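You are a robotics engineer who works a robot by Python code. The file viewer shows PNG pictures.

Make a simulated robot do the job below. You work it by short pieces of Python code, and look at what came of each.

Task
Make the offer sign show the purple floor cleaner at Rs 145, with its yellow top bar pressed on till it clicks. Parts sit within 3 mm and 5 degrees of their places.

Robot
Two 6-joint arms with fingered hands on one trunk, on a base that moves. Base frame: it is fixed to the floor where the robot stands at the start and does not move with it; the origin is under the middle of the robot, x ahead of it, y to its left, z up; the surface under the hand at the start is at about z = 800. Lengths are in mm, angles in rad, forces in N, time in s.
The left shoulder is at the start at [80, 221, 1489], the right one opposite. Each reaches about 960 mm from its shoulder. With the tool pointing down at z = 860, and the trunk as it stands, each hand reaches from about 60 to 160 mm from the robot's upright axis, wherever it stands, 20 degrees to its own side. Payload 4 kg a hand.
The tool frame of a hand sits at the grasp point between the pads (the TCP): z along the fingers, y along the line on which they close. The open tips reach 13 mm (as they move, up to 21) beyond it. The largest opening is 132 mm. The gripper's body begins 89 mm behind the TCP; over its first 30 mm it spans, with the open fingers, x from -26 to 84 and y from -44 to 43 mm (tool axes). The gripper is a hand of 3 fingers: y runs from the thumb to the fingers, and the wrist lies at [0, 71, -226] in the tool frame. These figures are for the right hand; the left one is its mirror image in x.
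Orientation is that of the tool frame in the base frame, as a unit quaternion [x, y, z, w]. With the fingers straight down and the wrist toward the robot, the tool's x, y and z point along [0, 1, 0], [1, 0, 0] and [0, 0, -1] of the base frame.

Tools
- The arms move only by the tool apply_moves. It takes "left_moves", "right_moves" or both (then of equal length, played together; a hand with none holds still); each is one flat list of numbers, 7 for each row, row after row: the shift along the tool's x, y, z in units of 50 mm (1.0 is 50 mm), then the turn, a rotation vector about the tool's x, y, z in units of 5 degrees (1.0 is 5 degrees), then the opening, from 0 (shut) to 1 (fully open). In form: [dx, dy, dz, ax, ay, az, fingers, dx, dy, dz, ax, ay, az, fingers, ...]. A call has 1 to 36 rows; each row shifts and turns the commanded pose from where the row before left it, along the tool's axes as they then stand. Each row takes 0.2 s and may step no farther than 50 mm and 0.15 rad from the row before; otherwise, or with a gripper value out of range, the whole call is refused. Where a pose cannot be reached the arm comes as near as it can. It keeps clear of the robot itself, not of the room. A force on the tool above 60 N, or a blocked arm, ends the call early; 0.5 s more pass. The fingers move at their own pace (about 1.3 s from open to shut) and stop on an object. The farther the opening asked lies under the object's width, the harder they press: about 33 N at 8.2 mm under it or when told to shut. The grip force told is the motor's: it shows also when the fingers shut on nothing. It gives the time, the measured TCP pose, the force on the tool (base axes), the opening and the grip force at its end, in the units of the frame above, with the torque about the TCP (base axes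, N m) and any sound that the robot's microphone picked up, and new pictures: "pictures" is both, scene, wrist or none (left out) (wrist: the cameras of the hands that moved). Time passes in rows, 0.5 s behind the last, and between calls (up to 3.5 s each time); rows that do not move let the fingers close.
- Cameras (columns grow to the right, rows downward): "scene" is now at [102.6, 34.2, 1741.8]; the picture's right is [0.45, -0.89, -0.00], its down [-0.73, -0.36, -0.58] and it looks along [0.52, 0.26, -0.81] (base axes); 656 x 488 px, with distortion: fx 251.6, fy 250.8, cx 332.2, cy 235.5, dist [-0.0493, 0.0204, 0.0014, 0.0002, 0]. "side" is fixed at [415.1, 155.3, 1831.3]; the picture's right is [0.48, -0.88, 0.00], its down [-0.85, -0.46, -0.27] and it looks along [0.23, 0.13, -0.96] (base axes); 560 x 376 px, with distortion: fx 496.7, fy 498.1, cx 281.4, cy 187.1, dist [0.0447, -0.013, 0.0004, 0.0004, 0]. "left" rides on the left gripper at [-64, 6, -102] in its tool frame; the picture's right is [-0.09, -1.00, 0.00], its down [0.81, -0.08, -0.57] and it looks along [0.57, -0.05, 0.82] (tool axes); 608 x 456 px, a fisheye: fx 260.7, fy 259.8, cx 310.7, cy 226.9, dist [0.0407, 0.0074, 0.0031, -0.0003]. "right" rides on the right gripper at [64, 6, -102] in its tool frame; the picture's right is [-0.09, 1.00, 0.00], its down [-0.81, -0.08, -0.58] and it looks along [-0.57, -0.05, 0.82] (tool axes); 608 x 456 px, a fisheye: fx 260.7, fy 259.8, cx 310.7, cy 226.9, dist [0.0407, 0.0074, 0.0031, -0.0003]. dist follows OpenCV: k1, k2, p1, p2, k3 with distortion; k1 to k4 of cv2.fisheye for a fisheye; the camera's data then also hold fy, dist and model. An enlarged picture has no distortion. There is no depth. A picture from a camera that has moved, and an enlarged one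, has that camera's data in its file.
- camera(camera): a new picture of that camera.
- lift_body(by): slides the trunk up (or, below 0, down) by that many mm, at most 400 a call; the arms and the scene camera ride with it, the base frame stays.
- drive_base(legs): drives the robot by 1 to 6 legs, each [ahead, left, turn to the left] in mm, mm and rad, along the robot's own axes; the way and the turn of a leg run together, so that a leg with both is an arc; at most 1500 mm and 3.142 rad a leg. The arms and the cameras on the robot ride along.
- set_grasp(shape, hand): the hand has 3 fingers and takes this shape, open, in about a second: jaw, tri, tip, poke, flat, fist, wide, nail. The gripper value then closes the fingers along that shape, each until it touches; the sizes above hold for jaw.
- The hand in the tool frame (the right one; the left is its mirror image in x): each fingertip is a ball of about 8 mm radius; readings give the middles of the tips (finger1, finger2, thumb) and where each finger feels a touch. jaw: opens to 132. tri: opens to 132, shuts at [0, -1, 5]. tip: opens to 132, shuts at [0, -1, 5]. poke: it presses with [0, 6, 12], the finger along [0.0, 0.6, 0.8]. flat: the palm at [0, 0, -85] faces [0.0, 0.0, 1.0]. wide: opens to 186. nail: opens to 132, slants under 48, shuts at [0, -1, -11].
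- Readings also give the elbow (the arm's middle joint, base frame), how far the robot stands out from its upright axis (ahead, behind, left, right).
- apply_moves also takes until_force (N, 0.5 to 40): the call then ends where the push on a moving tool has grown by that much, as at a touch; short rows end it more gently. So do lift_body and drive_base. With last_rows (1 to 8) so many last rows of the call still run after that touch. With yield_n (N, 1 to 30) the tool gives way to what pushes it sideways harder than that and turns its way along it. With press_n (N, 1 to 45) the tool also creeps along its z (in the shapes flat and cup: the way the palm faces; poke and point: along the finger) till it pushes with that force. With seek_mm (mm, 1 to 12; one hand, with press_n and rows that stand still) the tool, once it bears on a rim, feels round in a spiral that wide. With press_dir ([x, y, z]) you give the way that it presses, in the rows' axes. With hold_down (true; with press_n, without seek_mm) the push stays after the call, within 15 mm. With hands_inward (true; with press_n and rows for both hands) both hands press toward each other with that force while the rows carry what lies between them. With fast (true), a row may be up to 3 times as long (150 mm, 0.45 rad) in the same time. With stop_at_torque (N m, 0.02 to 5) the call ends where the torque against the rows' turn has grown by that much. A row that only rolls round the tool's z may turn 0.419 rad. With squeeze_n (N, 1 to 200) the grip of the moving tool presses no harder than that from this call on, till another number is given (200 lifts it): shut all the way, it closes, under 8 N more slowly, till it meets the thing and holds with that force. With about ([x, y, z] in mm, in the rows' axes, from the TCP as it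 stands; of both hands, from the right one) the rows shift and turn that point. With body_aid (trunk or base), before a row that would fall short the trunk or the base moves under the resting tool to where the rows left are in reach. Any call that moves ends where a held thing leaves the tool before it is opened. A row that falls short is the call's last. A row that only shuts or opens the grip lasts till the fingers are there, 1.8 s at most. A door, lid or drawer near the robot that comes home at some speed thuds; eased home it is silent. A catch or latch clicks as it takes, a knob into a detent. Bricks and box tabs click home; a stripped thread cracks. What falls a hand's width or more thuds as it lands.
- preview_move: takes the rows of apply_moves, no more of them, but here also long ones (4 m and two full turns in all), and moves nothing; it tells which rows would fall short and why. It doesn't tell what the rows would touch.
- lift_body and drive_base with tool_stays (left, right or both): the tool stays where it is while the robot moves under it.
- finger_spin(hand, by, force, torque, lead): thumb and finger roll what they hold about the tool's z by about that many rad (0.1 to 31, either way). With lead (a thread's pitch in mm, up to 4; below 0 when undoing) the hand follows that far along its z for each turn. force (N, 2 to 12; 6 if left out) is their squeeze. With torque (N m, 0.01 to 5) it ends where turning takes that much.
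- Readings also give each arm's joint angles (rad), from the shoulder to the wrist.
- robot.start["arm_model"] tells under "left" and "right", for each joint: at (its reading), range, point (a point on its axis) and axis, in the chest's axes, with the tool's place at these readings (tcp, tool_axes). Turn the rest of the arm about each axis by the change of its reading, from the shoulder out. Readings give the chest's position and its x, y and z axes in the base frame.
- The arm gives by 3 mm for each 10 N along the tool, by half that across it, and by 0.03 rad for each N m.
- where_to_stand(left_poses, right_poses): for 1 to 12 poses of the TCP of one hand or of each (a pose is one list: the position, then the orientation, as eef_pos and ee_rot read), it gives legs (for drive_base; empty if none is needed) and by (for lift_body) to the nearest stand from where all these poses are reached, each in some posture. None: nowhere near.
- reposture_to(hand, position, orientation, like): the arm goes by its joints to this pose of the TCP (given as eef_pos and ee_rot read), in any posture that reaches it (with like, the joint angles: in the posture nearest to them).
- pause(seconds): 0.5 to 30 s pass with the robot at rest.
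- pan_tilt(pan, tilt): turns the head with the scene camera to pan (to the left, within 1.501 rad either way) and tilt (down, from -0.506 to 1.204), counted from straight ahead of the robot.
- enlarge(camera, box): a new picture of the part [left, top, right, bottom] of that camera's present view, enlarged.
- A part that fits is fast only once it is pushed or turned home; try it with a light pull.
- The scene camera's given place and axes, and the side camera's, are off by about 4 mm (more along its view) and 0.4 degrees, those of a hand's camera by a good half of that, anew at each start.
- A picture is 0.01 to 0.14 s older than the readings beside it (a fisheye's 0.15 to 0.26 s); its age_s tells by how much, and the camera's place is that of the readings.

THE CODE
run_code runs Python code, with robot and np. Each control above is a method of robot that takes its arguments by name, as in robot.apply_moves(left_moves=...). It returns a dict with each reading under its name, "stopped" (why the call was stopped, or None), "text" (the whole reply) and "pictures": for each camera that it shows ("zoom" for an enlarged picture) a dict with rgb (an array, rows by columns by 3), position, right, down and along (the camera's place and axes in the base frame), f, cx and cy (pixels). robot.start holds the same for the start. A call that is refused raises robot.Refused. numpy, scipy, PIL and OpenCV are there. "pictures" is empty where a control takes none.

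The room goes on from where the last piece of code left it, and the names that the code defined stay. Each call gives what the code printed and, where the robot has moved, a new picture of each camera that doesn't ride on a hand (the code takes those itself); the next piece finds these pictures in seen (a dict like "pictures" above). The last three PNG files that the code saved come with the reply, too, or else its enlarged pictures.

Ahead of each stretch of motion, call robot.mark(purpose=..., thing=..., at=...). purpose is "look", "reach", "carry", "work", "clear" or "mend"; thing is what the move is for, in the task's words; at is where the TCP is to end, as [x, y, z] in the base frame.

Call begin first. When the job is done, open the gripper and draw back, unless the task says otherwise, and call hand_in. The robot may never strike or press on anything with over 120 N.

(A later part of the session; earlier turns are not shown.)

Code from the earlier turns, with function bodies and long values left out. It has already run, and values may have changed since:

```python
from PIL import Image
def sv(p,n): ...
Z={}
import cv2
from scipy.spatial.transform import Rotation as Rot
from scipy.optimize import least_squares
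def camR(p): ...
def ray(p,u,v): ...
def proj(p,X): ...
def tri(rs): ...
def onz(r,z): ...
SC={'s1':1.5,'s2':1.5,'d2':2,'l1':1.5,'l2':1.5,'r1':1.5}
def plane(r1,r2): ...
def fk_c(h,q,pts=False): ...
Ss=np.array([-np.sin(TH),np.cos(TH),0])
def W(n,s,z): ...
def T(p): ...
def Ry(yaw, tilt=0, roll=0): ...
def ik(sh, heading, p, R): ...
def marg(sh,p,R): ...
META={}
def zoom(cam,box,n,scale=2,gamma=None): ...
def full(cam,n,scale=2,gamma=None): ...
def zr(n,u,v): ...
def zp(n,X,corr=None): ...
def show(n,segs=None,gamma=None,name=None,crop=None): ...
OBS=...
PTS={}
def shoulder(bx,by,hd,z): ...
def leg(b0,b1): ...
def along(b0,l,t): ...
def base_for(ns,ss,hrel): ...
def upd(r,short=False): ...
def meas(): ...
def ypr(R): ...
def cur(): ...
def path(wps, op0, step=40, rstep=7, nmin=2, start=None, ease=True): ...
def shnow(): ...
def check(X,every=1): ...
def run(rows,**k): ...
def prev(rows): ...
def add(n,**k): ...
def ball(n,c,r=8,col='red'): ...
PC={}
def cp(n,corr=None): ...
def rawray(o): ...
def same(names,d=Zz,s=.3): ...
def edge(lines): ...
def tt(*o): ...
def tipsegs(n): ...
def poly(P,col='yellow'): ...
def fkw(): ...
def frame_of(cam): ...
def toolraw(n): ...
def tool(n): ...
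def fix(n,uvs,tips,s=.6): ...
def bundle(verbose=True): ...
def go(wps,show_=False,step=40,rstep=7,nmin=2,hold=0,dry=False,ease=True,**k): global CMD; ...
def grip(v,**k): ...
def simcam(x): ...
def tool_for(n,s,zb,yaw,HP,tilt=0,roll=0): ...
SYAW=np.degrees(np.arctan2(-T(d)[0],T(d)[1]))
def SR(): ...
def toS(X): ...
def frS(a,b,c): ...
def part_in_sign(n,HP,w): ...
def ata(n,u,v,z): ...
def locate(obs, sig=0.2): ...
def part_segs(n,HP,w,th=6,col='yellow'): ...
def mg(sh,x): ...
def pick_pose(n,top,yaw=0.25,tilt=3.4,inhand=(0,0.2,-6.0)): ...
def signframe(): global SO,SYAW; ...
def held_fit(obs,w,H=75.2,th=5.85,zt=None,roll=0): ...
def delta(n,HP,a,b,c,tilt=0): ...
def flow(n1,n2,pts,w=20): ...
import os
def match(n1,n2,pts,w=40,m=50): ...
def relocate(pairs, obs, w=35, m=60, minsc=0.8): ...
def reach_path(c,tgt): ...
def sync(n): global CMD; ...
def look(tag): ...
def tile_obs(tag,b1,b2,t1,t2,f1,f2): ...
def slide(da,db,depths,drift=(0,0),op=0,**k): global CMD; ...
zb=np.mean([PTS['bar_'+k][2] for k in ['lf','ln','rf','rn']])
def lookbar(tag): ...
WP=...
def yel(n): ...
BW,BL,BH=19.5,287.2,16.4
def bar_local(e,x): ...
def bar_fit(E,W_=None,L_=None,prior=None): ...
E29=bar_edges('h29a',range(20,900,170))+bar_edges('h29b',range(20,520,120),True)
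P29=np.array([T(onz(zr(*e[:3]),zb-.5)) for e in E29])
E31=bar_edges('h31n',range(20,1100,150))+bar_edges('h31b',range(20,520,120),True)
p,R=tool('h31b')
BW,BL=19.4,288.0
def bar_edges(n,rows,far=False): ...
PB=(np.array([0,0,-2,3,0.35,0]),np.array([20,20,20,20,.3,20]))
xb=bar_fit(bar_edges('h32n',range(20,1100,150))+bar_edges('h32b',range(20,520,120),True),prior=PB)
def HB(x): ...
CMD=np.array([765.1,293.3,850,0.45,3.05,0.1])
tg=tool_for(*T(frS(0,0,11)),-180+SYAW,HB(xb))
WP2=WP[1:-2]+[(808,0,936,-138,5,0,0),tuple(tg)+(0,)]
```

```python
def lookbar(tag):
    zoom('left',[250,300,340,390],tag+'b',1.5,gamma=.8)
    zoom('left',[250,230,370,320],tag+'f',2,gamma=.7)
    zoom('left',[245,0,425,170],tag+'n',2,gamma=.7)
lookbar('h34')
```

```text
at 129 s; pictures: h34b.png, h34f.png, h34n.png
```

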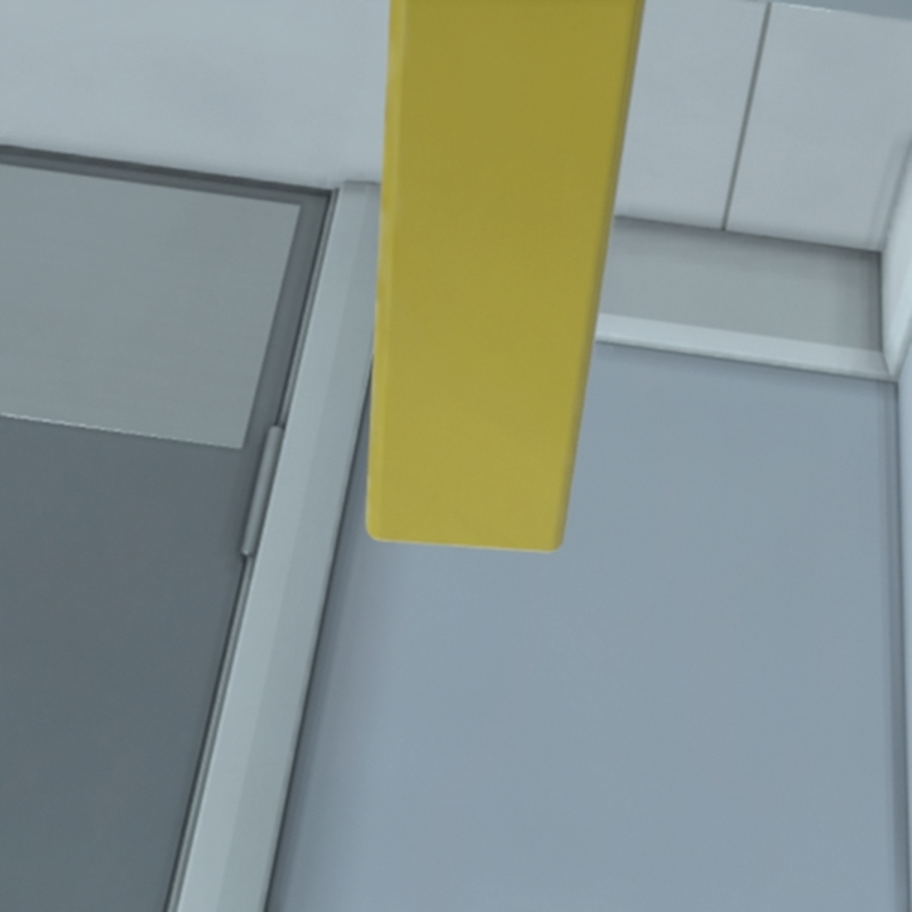

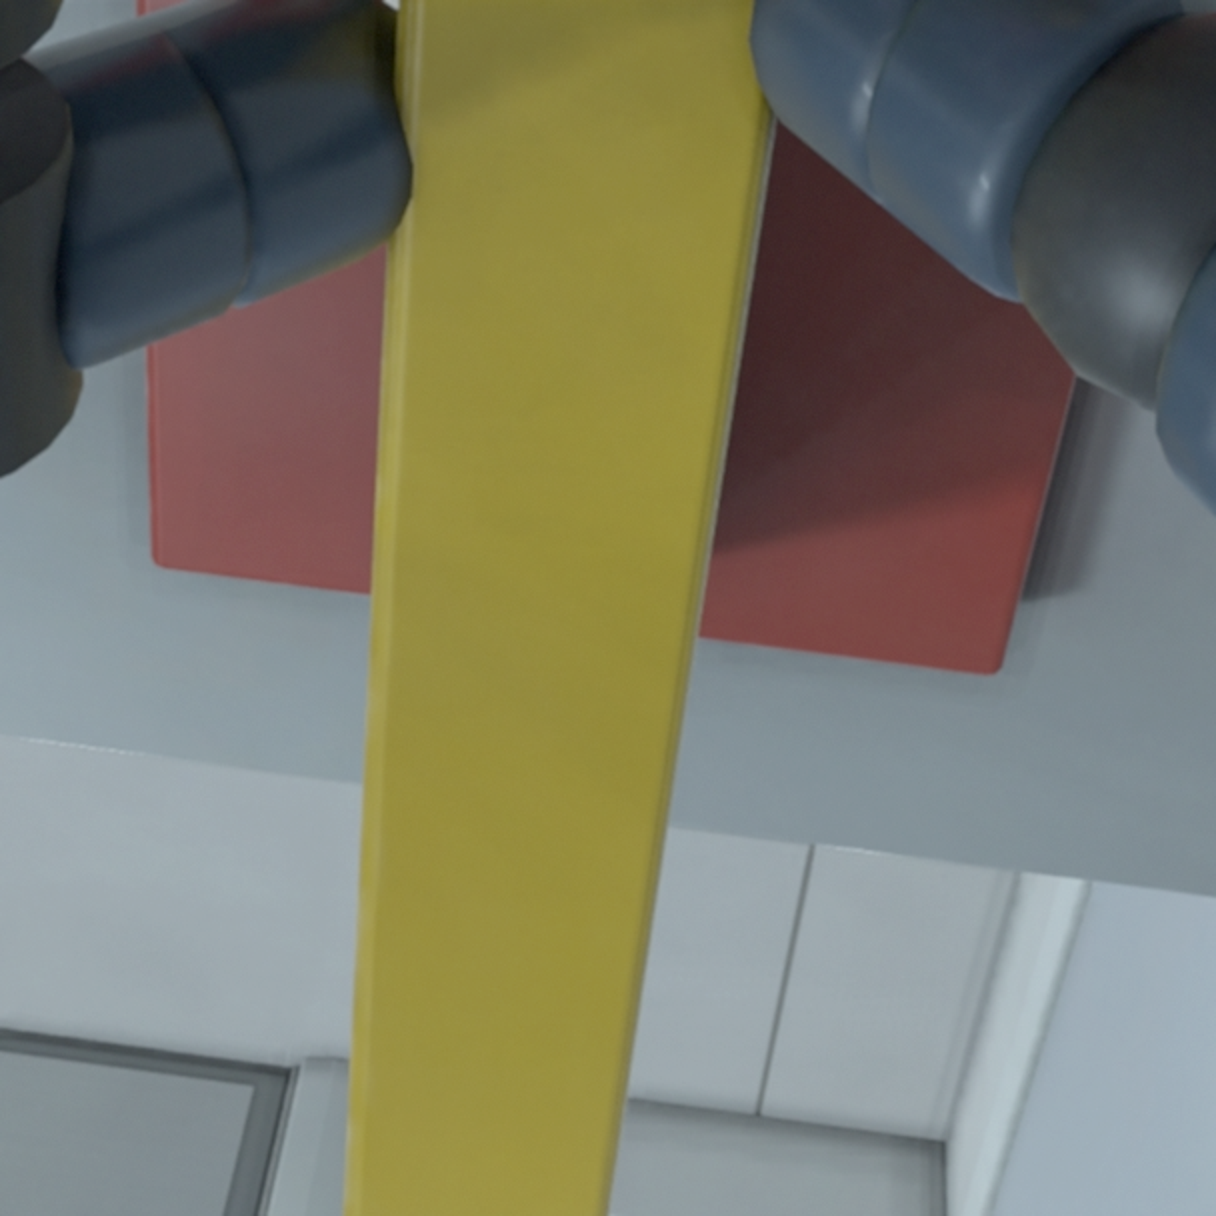

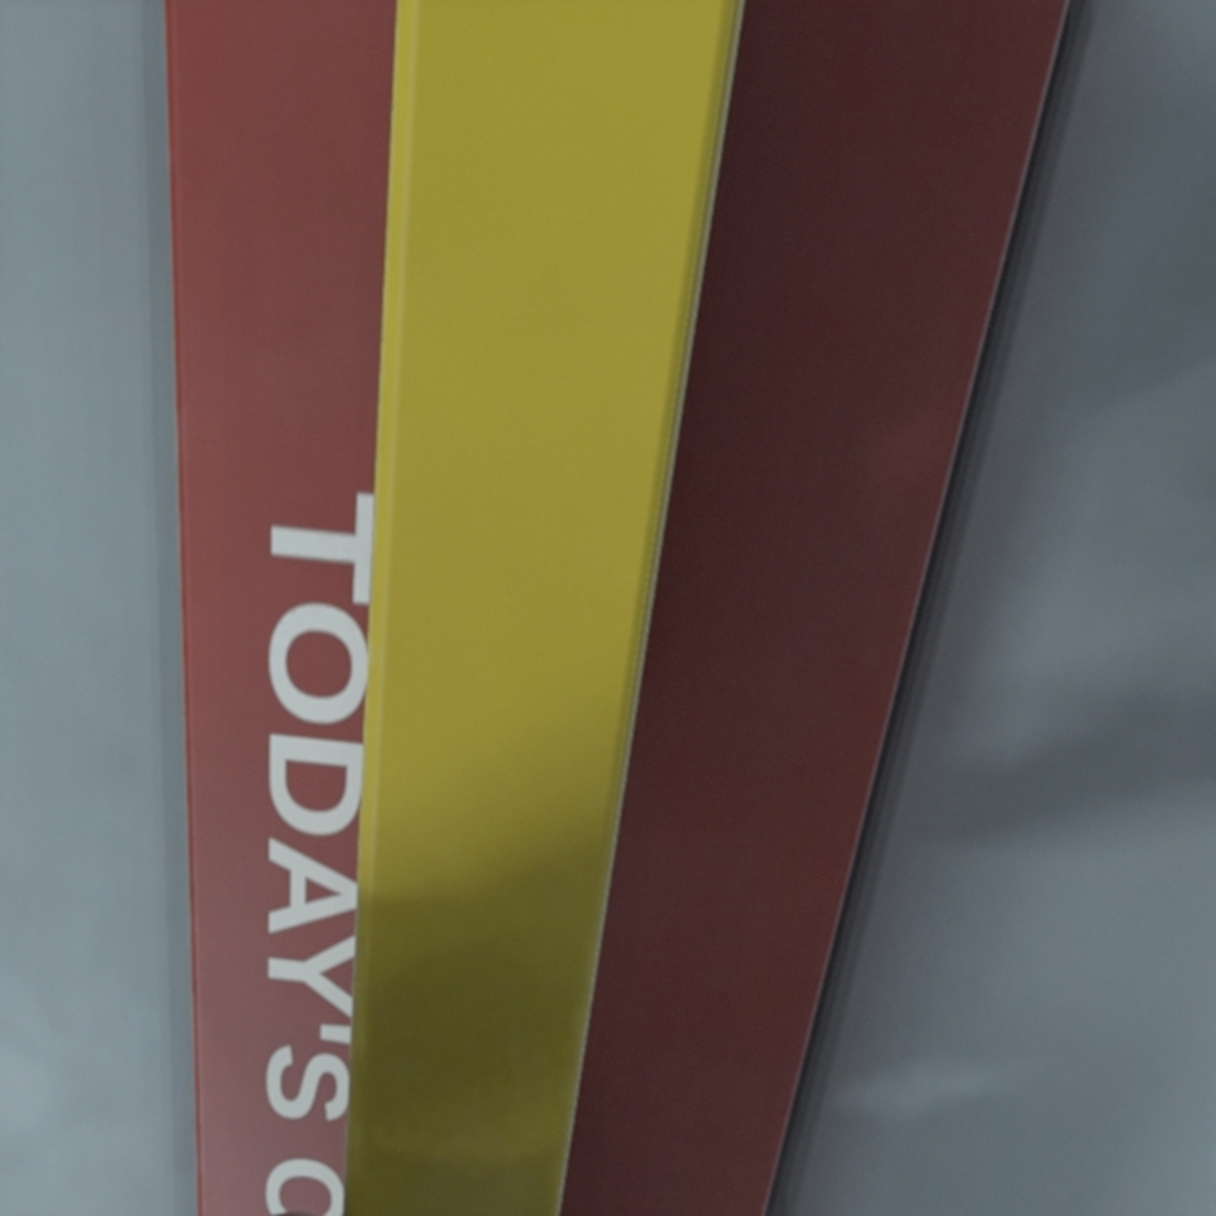

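```python
add('h7a',Tsl=(21,1083),Tsr=(20,1118),Tbl=(164,1045)); add('h6a',Tsl=(124,1085),Tsr=(123,1117),Tbl=(251,1049)); add('lb',Tsl=(1021,980),Tsr=(1018,946),Tbl=(909,1050),Dbl=(1004,699),Abl=(995,530),Ybl=(981,302))
add('h13c',Dbl=(746,6),Abl=(688,126),Ybl=(614,261))
add('h26a',F1bl=(182,840),F1tl=(360,859),Ybl=(181,152)); add('h26c',Ttl=(323,318),Dbl=(259,462),Abl=(259,530)); add('h26b',base_br=(888,852))
add('h34n',Tsl=(272,526),Tsr=(271,557),Tbl=(357,494),Dbl=(271,731),Abl=(269,839),Ybl=(268,958)); add('h34f',base_fr=(153,566),base_br=(1000,676))
same(['F1bl','Tsl','Tsr','Tbl','Dbl','Abl','Ybl'])
bundle(['xx']); signframe()
for k in ['Tsl','Tsr','Tbl','Dbl','Abl','Ybl','F1bl','Ebl','Rtail','base_fr','base_br','base_fl','base_bl']+[a+'post_'+b for a in 'lr' for b in ['fl','fr','bl','br']]: print(k,toS(PTS[k]).round(2),tri([zr(*o) for o in OBS[k]])[1])
p,R=tool('h34n'); print(T(p),ypr(R))
print('base edges',[ata('h34n',*uv,-76.2) for uv in [(165,5),(1069,5),(197,1200),(769,1200)]],[ata('h34f',*uv,-76.2) for uv in [(151,540),(1004,655)]])
E=bar_edges('h34n',range(20,460,80))+bar_edges('h34f',range(300,1200,150))+bar_edges('h34b',range(20,520,120),True)
xb=bar_fit(E,prior=(np.array([0,0,-2,3,0.35,0]),np.array([.6,20,20,20,2,20])))
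xb2=bar_fit(E)
def bar_in_sign(n,x):
    p,R=tool(n); t,Rh,H=HB(x)
    for nm,c_ in [('bot near',(-143.8,0,H)),('bot far',(143.8,0,H)),('bot mid',(0,0,H)),('top mid',(0,0,0))]: print(nm,toS(p+R@(t+Rh@np.array(c_))).round(2))
bar_in_sign('h34n',xb)
```

```text
left [-1.547 -1.556 -2.832] [-0.267 -0.07   0.507]
right [-0.605 -0.111 -1.569] [-0.13  -0.095 -0.026]
side [ 1.879 -2.285  1.926] [-0.406 -0.259 -0.08 ]
scene [1.293 0.941 1.362] [ 0.127 -0.099 -0.137]
sign centre [ 809.862 -114.761  887.384] yaw 0.7802068350619894 post dist 268.375838232722
Tsl [-36.81  73.94 -75.21] [0.06, 0.08, 0.09, 0.15]
Tsr [-36.84  70.9  -75.24] [0.06, 0.07, 0.1, 0.15]
Tbl [-25.4   78.29 -75.15] [0.01, 0.02, 0.06, 0.06]
Dbl [-36.84  50.51 -75.29] [0.37, 0.1, 0.39, 0.22]
Abl [-36.85  36.78 -75.16] [0.25, 0.48, 0.29, 0.03]
Ybl [-36.84  19.86 -75.21] [0.09, 0.07, 0.11, 0.05]
F1bl [-36.93 -28.12 -75.27] [0.21, 0.4, 0.1, 0.71, 0.32, 0.33]
Ebl [-37.07 -53.11 -75.41] [1.01, 0.58, 0.77, 0.33]
Rtail [-37.06 -78.11 -75.19] [0.23, 0.12, 0.36, 0.33, 0.95, 0.03, 0.39, 0.09]
base_fr [ -49.45 -149.48  -76.48] [0.48, 0.87, 0.5, 0.15, 0.6, 0.41, 0.4]
base_br [  49.57 -150.01  -77.2 ] [0.4, 0.1, 0.58, 0.32, 0.4, 0.24, 0.33]
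base_fl [-49.22 148.76 -76.6 ] [0.12, 0.41, 0.12, 0.4]
base_bl [ 49.56 149.54 -76.54] [0.63, 0.62, 0.26, 0.41]
lpost_fl [ -5.96 139.77   0.07] [0.49, 0.36, 0.22, 0.29]
lpost_fr [ -5.97 128.44   0.02] [0.32, 0.27, 0.27, 0.22]
lpost_bl [  6.01 139.93   0.18] [0.35, 0.3, 0.17, 0.25]
lpost_br [  5.92 128.61  -0.12] [0.78, 0.26, 0.49, 0.45]
rpost_fl [  -5.78 -128.43    0.03] [0.33, 0.23, 0.05, 0.9, 0.17, 0.32]
rpost_fr [  -5.93 -139.75    0.2 ] [0.18, 0.19, 0.16, 0.2]
rpost_bl [   5.78 -128.62   -0.27] [0.32, 0.08, 0.17, 0.44, 0.18, 0.37]
rpost_br [   5.93 -139.95   -0.11] [0.1, 0.2, 0.02, 0.17]
[ 810.876 -116.116  912.182] [-179.193    5.311   -0.302]
base edges [array([-49.59, 119.85, -76.2 ]), array([ 50.03, 125.65, -76.2 ]), array([-49.77, -22.48, -76.2 ]), array([ 49.93, -10.23, -76.2 ])] [array([ -49.74, -145.09,  -76.2 ]), array([  49.43, -145.61,  -76.2 ])]
bar in hand [ 2.21  0.23 -0.92  1.21 -0.02  0.18] rms 1.64
bar in hand [ 2.57  0.23 -0.88  1.23 -0.07  0.18] rms 1.7
bot near [  0.14 140.3   10.14]
bot far [  -0.78 -147.29    8.59]
bot mid [-0.32 -3.5   9.37]
top mid [ 0.85 -3.59 25.73]
at 129 s; pictures: none, as the robot has not moved
```

```python
def locate_scene(obs,sig=.3):
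    key=('scene',META[obs[0][0]]['pose'])
    def res(e):
        PC[key]=e; r=[]
        for n,u,v,k in obs:
            X=PTS[k] if isinstance(k,str) else k; o,d=zr(n,u,v); r+=list(np.cross(X-o,d)/sig)
        return np.r_[r,e/([1.5]*3+[.003]*3)]
    s=least_squares(res,np.zeros(6),x_scale=[1]*3+[.002]*3,loss='soft_l1'); res(s.x)
    print('scene shift',T(s.x[:3]).round(2),np.degrees(T(s.x[3:])).round(2),'res',[round(float(np.linalg.norm(s.fun[3*i:3*i+3])*sig),2) for i in range(len(obs))], 'cam in sign',toS(cp(obs[0][0])['position']).round(0))
locate_scene([('s10',866,519,'Rtail'),('s10',705,523,'F1tl'),('s10',716,561,'F1bl'),('s10',1093,492,'base_fr'),('s10',157,768,'base_fl'),('s10',982,392,'rpost_bot_l'),('s10',1025,379,'rpost_bot_r'),('s10',168,626,'lpost_bot_l'),('s10',217,613,'lpost_bot_r'),('s10',832,433,'lip2_bl'),('s10',867,424,'lip2_br'),('s10',683,478,'lip1_bl'),('s10',718,468,'lip1_br')])
def box_segs(f,lo,hi,col):
    C={(i,j,k):f([(lo,hi)[i][0],(lo,hi)[j][1],(lo,hi)[k][2]]) for i in(0,1) for j in(0,1) for k in(0,1)}
    return [(C[a],C[b],col) for a in C for b in C if a<b and sum(x!=y for x,y in zip(a,b))==1]
def posts(): return box_segs(lambda v:frS(*v),(-6.2,128.3,-75.3),(6.2,140.3,0),'cyan')+box_segs(lambda v:frS(*v),(-6.2,-140.3,-75.3),(6.2,-128.3,0),'cyan')
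def barsegs(n,x,col='red'):
    p,R=tool(n); t,Rh,H=HB(x); return box_segs(lambda v:p+R@(t+Rh@np.array(v)),(-143.8,-9.7,0),(143.8,9.7,H),col)
def ends(n,segs,name,k=3):
    ims=[]
    s0=SC[n]; SC[n]=s0*k
    for b in (140,-140):
        u,v=zp(n,frS(0,b,-25))[0]; show(n,segs,gamma=.7,name='tmp',crop=(int(u-330),int(v-400),int(u+330),int(v+400))); ims.append(Image.open('tmp.png').copy())
    SC[n]=s0; os.remove('tmp.png'); im=Image.new('RGB',(1320,800)); im.paste(ims[0],(0,0)); im.paste(ims[1],(660,0)); im.save(name+'.png')
ends('s10',posts()+barsegs('h34n',xb),'e1')
```

```text
scene shift [ 0.37  0.06 -0.94] [-0.07 -0.03  0.1 ] res [0.47, 0.08, 0.79, 0.13, 0.65, 0.41, 0.16, 0.19, 0.39, 0.33, 0.55, 0.68, 0.09] cam in sign [-435.  -25.  925.]
at 129 s; pictures: e1.png
```

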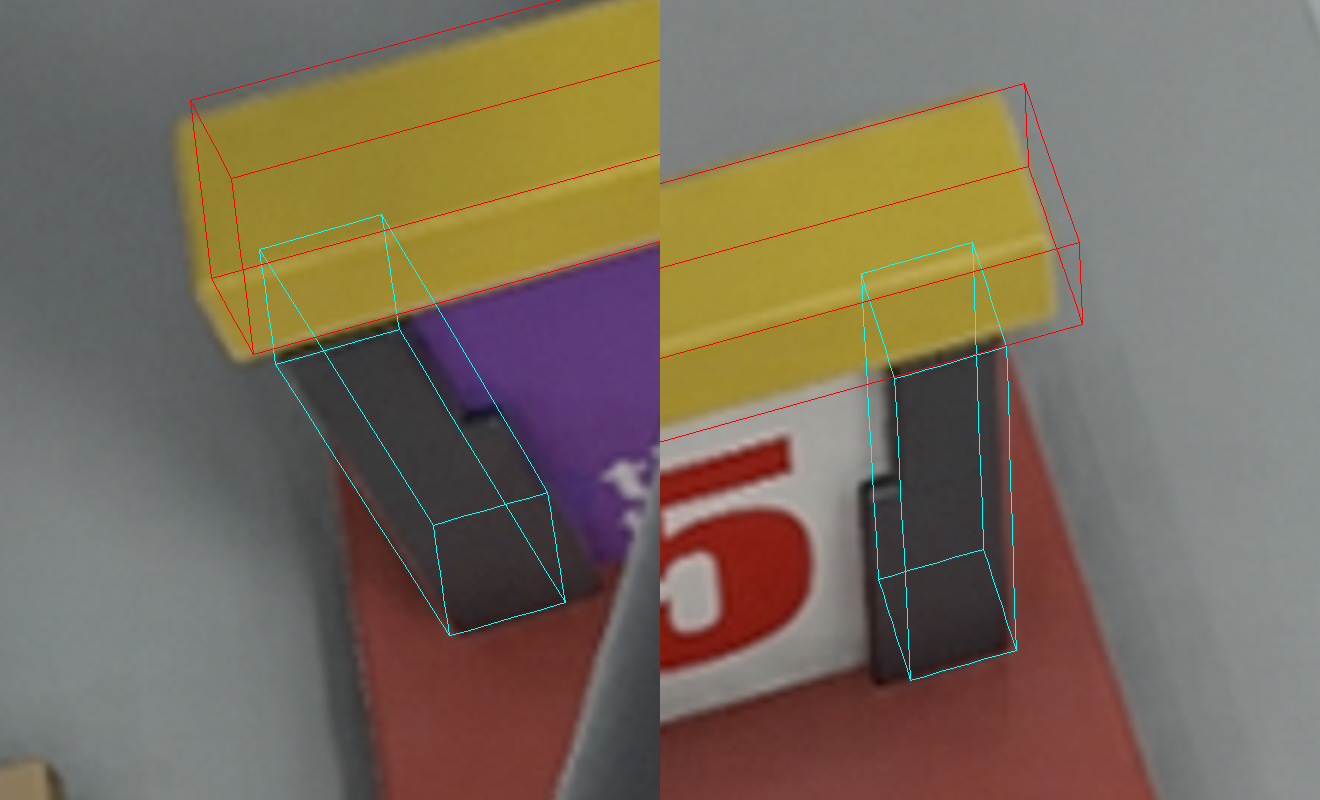

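```python
def from_ends(n,side,u,v,k=3):
    s0=SC[n]; SC[n]=s0*k; uc,vc=zp(n,frS(0,140 if side=='L' else -140,-25))[0]; SC[n]=s0
    U=int(uc-330)+u-(0 if side=='L' else 660); V=int(vc-400)+v
    return (n,(U+.5)/k-.5,(V+.5)/k-.5)
def bar_joint(nh,E,SCO,x0=None):
    p,Rt=tool(nh)
    def res(x):
        r=[]
        for e in E:
            X=bar_local(e,x); w=BW+(0 if e[0].endswith('n') else x[6])
            r.append((X[1]-w/2)/.08 if e[3]=='L' else (X[1]+w/2)/.08 if e[3]=='R' else (X[0]-BL/2)/.3)
        t,Rh,H=HB(x[:6])
        for o,c_ in SCO:
            O,d=zr(*o); X=p+Rt@(t+Rh@np.array([c_[0]*143.6*(1+x[7]),c_[1]*9.55,.15+c_[2]*(H-.3)])); r+=list(np.cross(X-O,d)/.25)
        return np.r_[r,x[6]/.3,x[7]/.004]
    s=least_squares(res,[0,0,-2,2,0,0,0,0],loss='soft_l1'); print('joint',s.x.round(3),'rms',np.sqrt(np.mean(s.fun**2)).round(2),'scene res',[round(float(np.linalg.norm(s.fun[len(E)+3*i:len(E)+3*i+3]))*.25,2) for i in range(len(SCO))]); return s.x[:6]
SCO=[(from_ends('s10','L',174,121),(-1,-1,0)),(from_ends('s10','L',196,296),(-1,1,0)),(from_ends('s10','L',237,366),(-1,1,1)),(from_ends('s10','R',1000,92),(1,-1,0)),(from_ends('s10','R',1051,232),(1,1,0)),(from_ends('s10','R',1057,315),(1,1,1))]
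xb=bar_joint('h34n',E,SCO); bar_in_sign('h34n',xb)
print([(e[0][-1],e[3],bar_local(e,xb)[:2].round(2).tolist()) for e in E])
ends('s10',posts()+barsegs('h34n',xb),'e1')
```

```text
joint [-0.116  0.229 -1.029  1.134  0.397  0.195 -0.123 -0.002] rms 1.36 scene res [0.77, 0.81, 0.39, 0.49, 1.19, 0.95]
bot near [  0.08 142.51   9.21]
bot far [  -0.74 -145.09    9.77]
bot mid [-0.33 -1.29  9.49]
top mid [ 0.86 -1.26 25.84]
[('n', 'L', [-93.38, 9.74]), ('n', 'R', [-94.98, -9.77]), ('n', 'L', [-90.27, 9.75]), ('n', 'R', [-91.89, -9.76]), ('n', 'L', [-87.0, 9.75]), ('n', 'R', [-88.63, -9.75]), ('n', 'L', [-83.56, 9.77]), ('n', 'R', [-85.2, -9.75]), ('n', 'L', [-79.93, 9.74]), ('n', 'R', [-81.59, -9.75]), ('n', 'L', [-76.09, 9.76]), ('n', 'R', [-77.77, -9.74]), ('f', 'L', [20.05, 9.66]), ('f', 'R', [17.98, -9.73]), ('f', 'L', [30.82, 9.66]), ('f', 'R', [28.71, -9.74]), ('f', 'L', [42.63, 9.65]), ('f', 'R', [40.46, -9.76]), ('f', 'L', [55.62, 9.62]), ('f', 'R', [53.42, -9.59]), ('f', 'L', [69.97, 9.56]), ('f', 'R', [67.72, -9.64]), ('f', 'L', [85.94, 9.59]), ('f', 'R', [83.62, -9.62]), ('b', 'L', [66.39, 9.61]), ('b', 'R', [64.15, -9.64]), ('b', 'L', [81.19, 9.6]), ('b', 'R', [78.88, -9.64]), ('b', 'L', [97.61, 9.58]), ('b', 'R', [95.24, -9.61]), ('b', 'L', [116.02, 10.07]), ('b', 'R', [113.52, -9.58]), ('b', 'L', [136.6, 9.71]), ('b', 'R', [134.06, -9.58]), ('b', 'E', [143.96, 6.93]), ('b', 'E', [143.95, 3.57]), ('b', 'E', [143.97, 0.21]), ('b', 'E', [144.0, -3.16]), ('b', 'E', [143.99, -6.53])]
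at 129 s; pictures: e1.png
```

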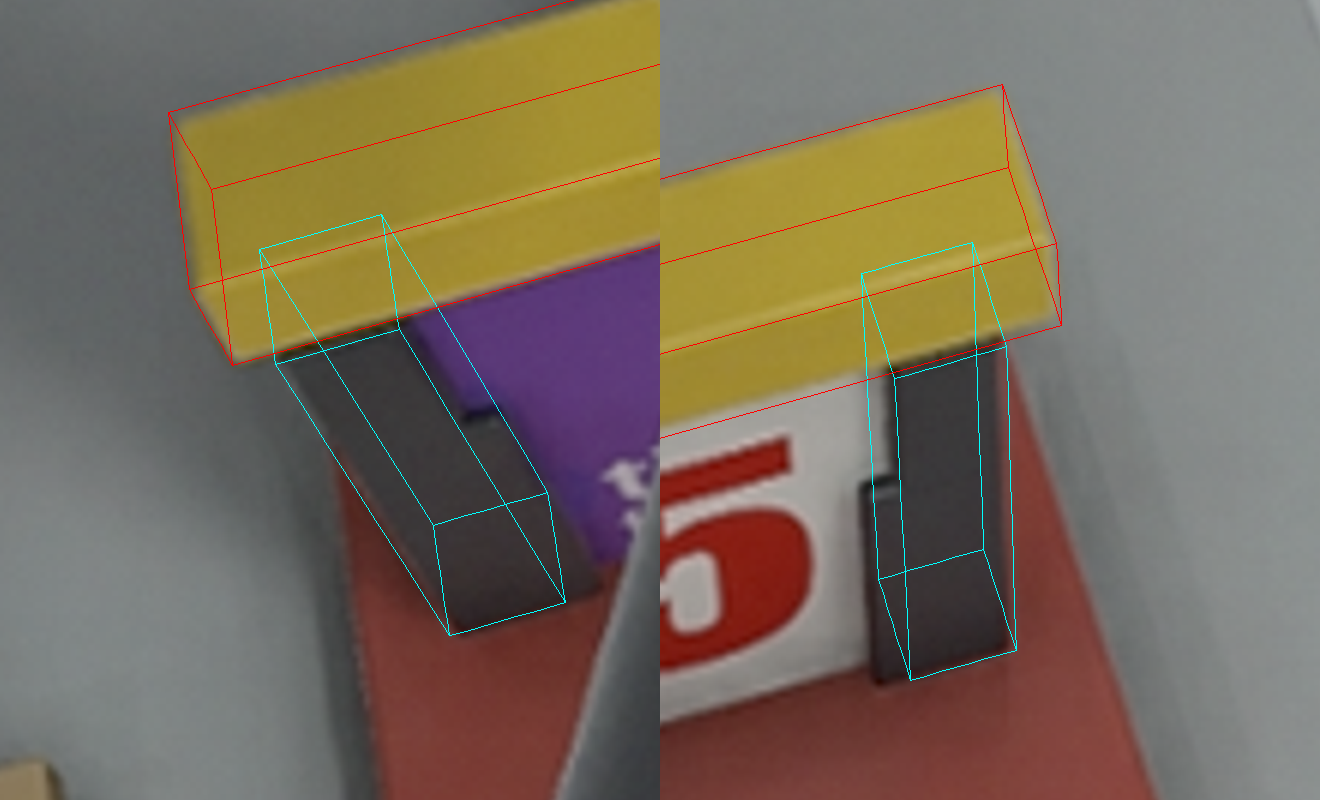

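```python
sync('h34n')
t1_=delta('h34n',HB(xb),0,0,2.5); print(t1_-CMD)
r=go([tuple(t1_)+(0,)],step=2.5,rstep=1.2,hold=4,until_force=3)
lookbar('h35'); os.remove('h35b.png')
zoom('scene',[250,262,350,332],'s11',2,gamma=0.7); os.remove('s11.png')
```

```text
[-0.803  1.25  -6.932  0.172 -4.178 -0.097]
stopped: None | t 131.1 | TCP nsz [ 810.  -112.2  905.8] | F nsz [ 0.  -0.3 -0.7] tq [ 0.01 -0.   -0.02] | gap 20.9 grip 25.0
  axes nsz x [ 0.017 -1.    -0.008] y [-1.    -0.017  0.023] z [-0.023  0.008 -1.   ] q [0.319, -0.257, 0.0, 1.775, -0.358, -0.925, -2.562] chest [300.2, -14.1, 1561.5]
   left_mean force [0.0, 0.05, -0.63]
   left_touch [[-12.1, 9.6, 3.6], [11.9, 10.2, 2.9], [-0.2, -9.0, 2.0]]
   right_mean force [-0.21, 0.06, -0.23]
   left joints allow a turn about the tool's z of [0.175, -1.745]
  cmd [ 810.1 -114.9  905.3 -179.     1.1   -0.4] read [ 810.  -112.2  905.8 -179.     1.3   -0.5]
at 131 s; pictures: scene, side, h35f.png, h35n.png
```

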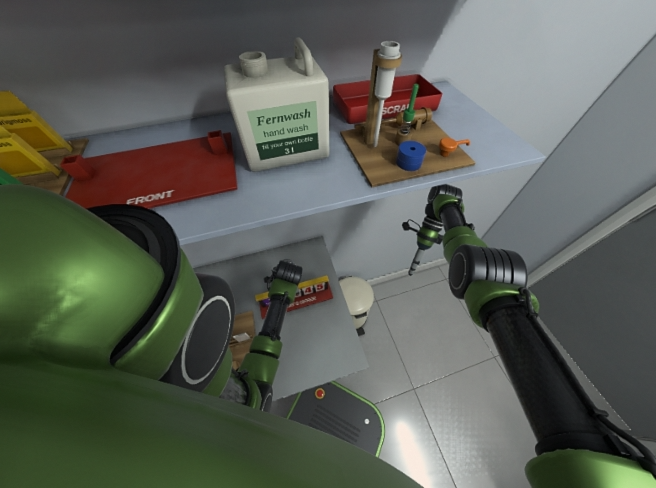

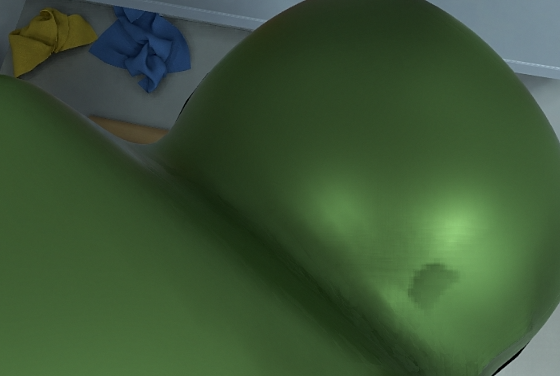

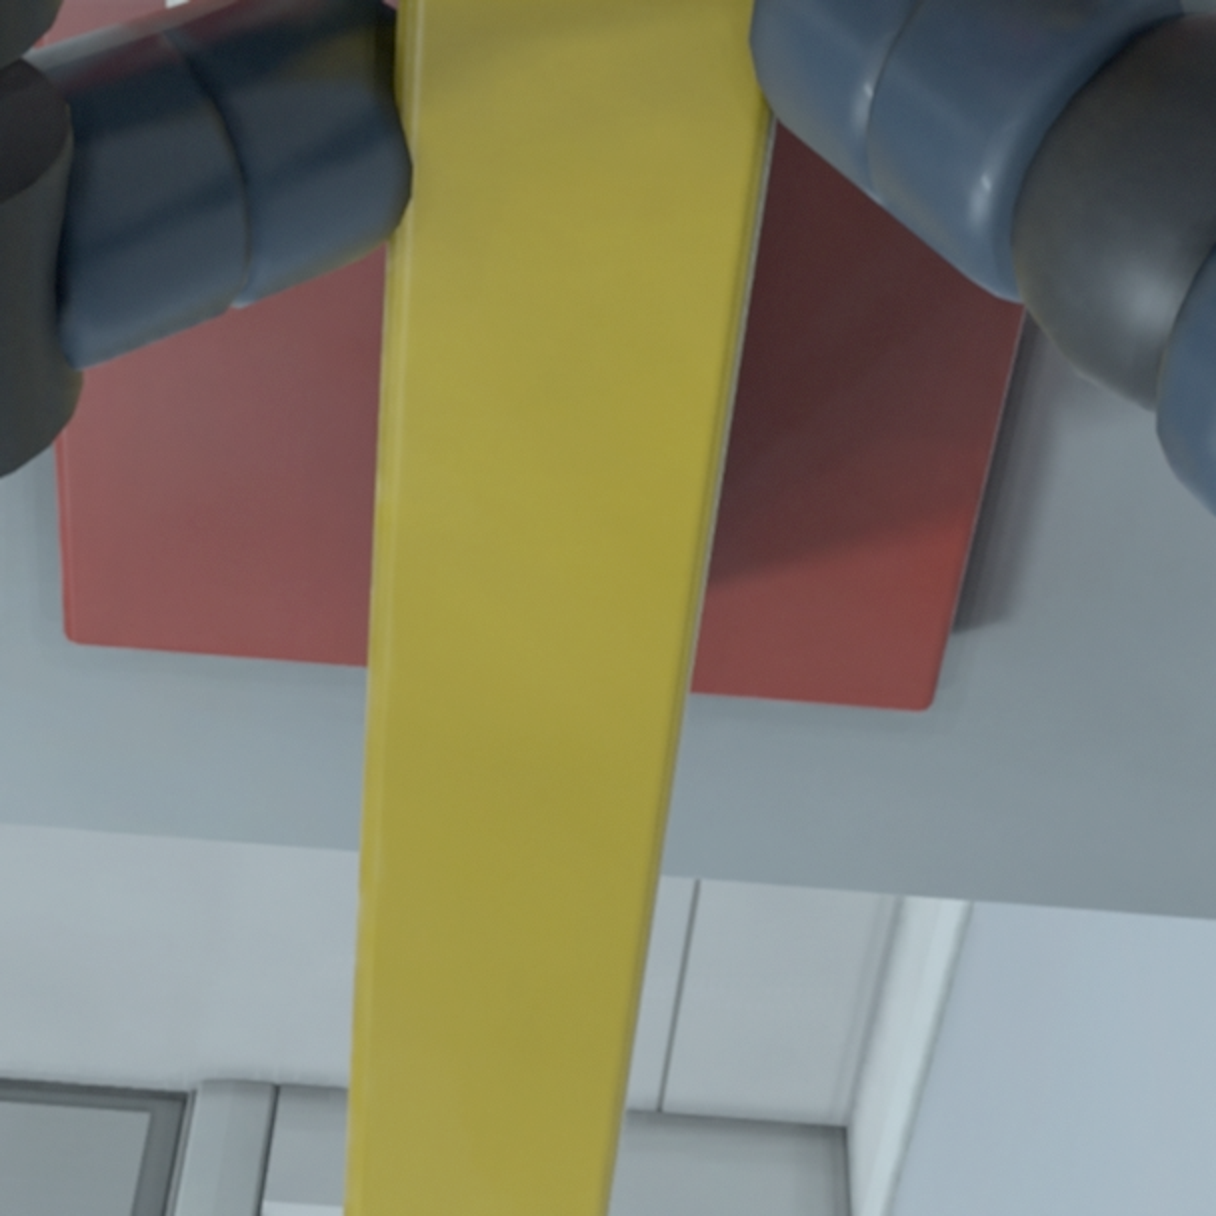

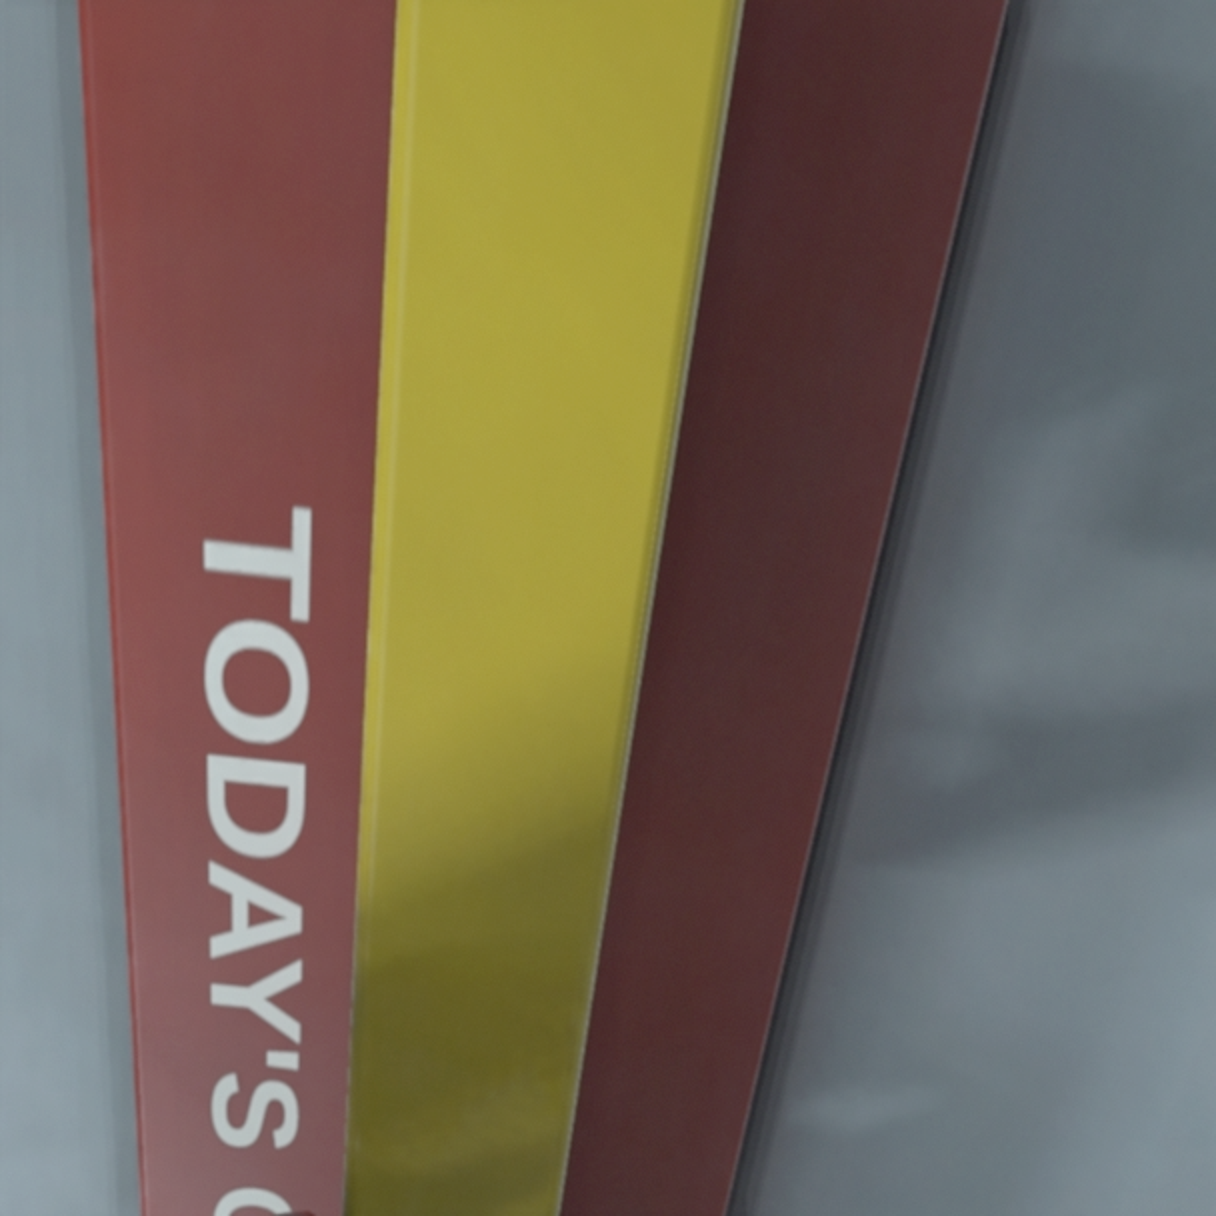

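```python
print(match('h34b','h35b',[(375,532),(556,543)],w=16,m=25))
L35=[('h35n',204,539,'Tsl'),('h35n',204,573,'Tsr'),('h35n',293,507,'Tbl'),('h35n',312,509,'Ttl'),('h35n',207,754,'Dbl'),('h35n',209,861,'Abl'),('h35n',211,983,'Ybl'),('h35f',66,642,'base_fr'),('h35f',932,712,'base_br')]
locate(L35); bar_in_sign('h35n',xb)
print('base edges',[ata('h35n',*uv,-76.2) for uv in [(78,5),(1007,5),(140,1200),(727,1200)]])
S10=[('s10',866,519,'Rtail'),('s10',705,523,'F1tl'),('s10',716,561,'F1bl'),('s10',1093,492,'base_fr'),('s10',157,768,'base_fl'),('s10',982,392,'rpost_bot_l'),('s10',1025,379,'rpost_bot_r'),('s10',168,626,'lpost_bot_l'),('s10',217,613,'lpost_bot_r'),('s10',832,433,'lip2_bl'),('s10',867,424,'lip2_br'),('s10',683,478,'lip1_bl'),('s10',718,468,'lip1_br')]
locate_scene(relocate({'s10':'s11'},S10,w=16,m=15))
ends('s11',posts()+barsegs('h35n',xb),'e1')
```

```text
[(-1, 0, 0.84), (0, 0, 0.98)]
locate shift [-0.09  0.55 -1.94] [-0.04 -0.06  0.11] res [0.17, 0.31, 0.04, 0.14, 0.27, 0.02, 0.06, 0.26, 0.21]
tool [ 811.44 -113.81  905.29] [-179.06    1.37   -0.5 ] cmd [ 810.07 -114.87  905.25 -179.02    1.13   -0.4 ]
bot near [  1.42 144.86   2.8 ]
bot far [   1.2  -142.73    2.28]
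bot mid [1.31 1.06 2.54]
top mid [ 1.38  1.03 18.94]
base edges [array([-49.71, 119.02, -76.2 ]), array([ 49.81, 127.  , -76.2 ]), array([-49.79, -16.7 , -76.2 ]), array([ 49.41,  -6.96, -76.2 ])]
drop lpost_bot_r 0.59
scene shift [ 0.44  0.08 -1.2 ] [-0.08 -0.03  0.12] res [0.45, 0.11, 0.79, 0.13, 0.53, 0.4, 0.17, 0.14, 0.31, 0.54, 0.71, 0.13] cam in sign [-435.  -25.  925.]
at 131 s; pictures: e1.png
```

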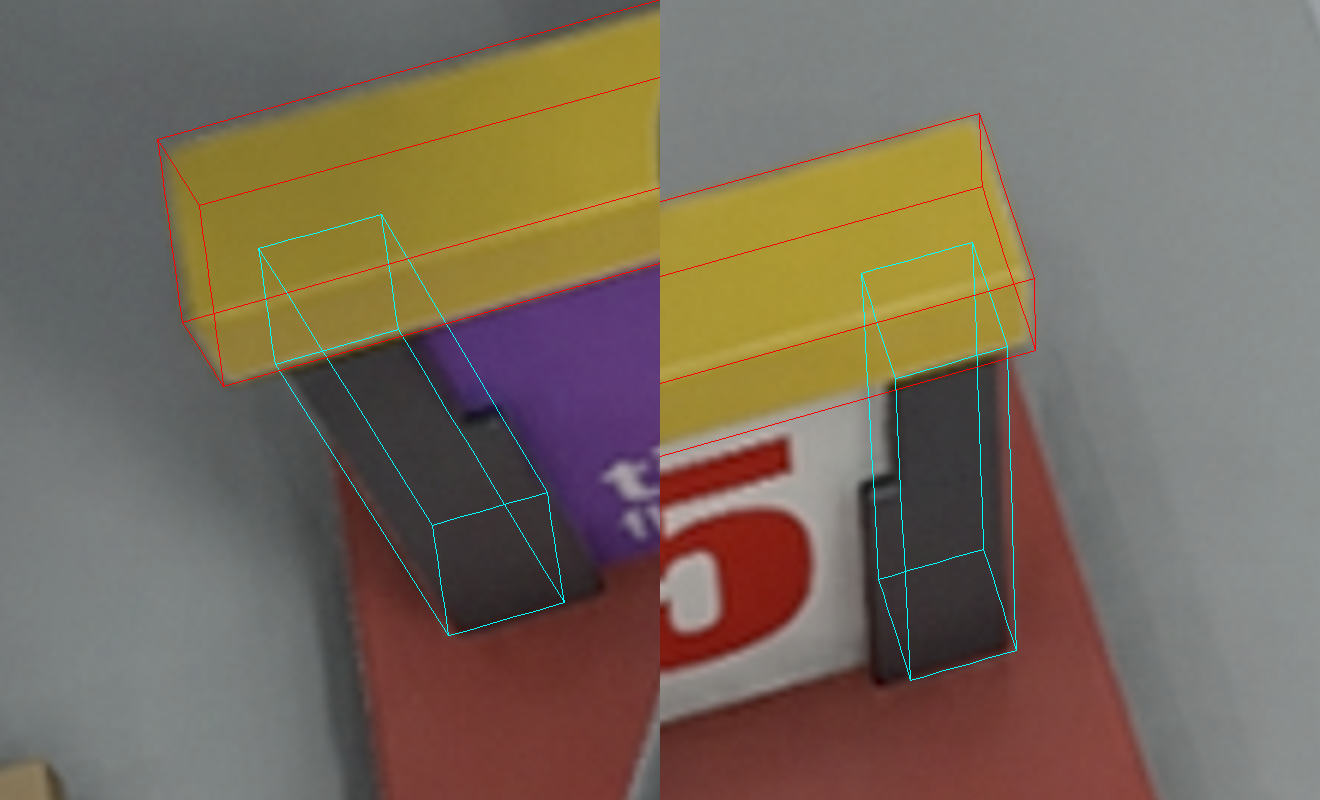

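```python
sync('h35n')
def nudge(da,db,dc,dyaw=0,hold=3,op=0,**k):
    R=Ry(*CMD[3:6]); d=SR()@np.array([da,db,dc]); w=R.T@np.array([0,0,dyaw])/5
    r=run([np.r_[R.T@d/50,w,op]]+[[0]*6+[op]]*hold,**k); CMD[:3]+=T(d); CMD[3]+=dyaw; return r
def barcheck(tag,stag):
    lookbar(tag); [os.remove(tag+x+'.png') for x in 'bfn']
    zoom('scene',[250,262,350,332],stag,2,gamma=0.7); os.remove(stag+'.png')
    print('in hand',match('h34b',tag+'b',[(375,532),(556,543)],w=16,m=25))
    locate(relocate({'h35n':tag+'n','h35f':tag+'f'},L35,w=24,m=90)); bar_in_sign(tag+'n',xb)
    locate_scene(relocate({'s10':stag},S10,w=16,m=15))
    ends(stag,posts()+barsegs(tag+'n',xb),'e1')
r=nudge(-1.2,-0.8,-1.0,until_force=3)
barcheck('h36','s12')
```

```text
stopped: None | t 132.1 | TCP nsz [ 808.8 -113.5  905.7] | F nsz [0.5 0.  0. ] tq [ 0.02 -0.03 -0.03] | gap 20.9 grip 25.2
  axes nsz x [ 0.014 -1.    -0.008] y [-1.    -0.015  0.023] z [-0.023  0.008 -1.   ] q [0.312, -0.26, 0.0, 1.775, -0.363, -0.925, -2.552] chest [300.2, -14.1, 1561.5]
   left_mean force [0.09, -0.03, -0.64]
   left_touch [[-11.1, 10.1, 4.0], [11.9, 9.7, 3.0], [0.2, -9.2, 2.5]]
   right_mean force [-0.08, 0.13, 0.53]
   left joints allow a turn about the tool's z of [0.175, -1.745]
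in hand [(-2, 0, 0.87), (-1, 1, 0.96)]
locate shift [-0.19 -0.04 -0.87] [-0.06 -0.03  0.18] res [0.23, 0.31, 0.04, 0.15, 0.27, 0.02, 0.08, 0.33, 0.17]
tool [ 808.91 -114.91  904.33] [-179.12    1.38   -0.52] cmd [ 810.25 -114.63  904.29 -179.06    1.37   -0.5 ]
bot near [ -0.98 143.8    1.89]
bot far [  -1.47 -143.8     1.28]
bot mid [-1.22  0.    1.59]
top mid [-1.15 -0.03 17.98]
drop lpost_bot_r 0.59
scene shift [ 0.44  0.08 -1.2 ] [-0.08 -0.03  0.12] res [0.45, 0.11, 0.79, 0.13, 0.53, 0.4, 0.17, 0.14, 0.31, 0.54, 0.71, 0.13] cam in sign [-435.  -25.  925.]
at 132 s; pictures: scene, side, e1.png
```

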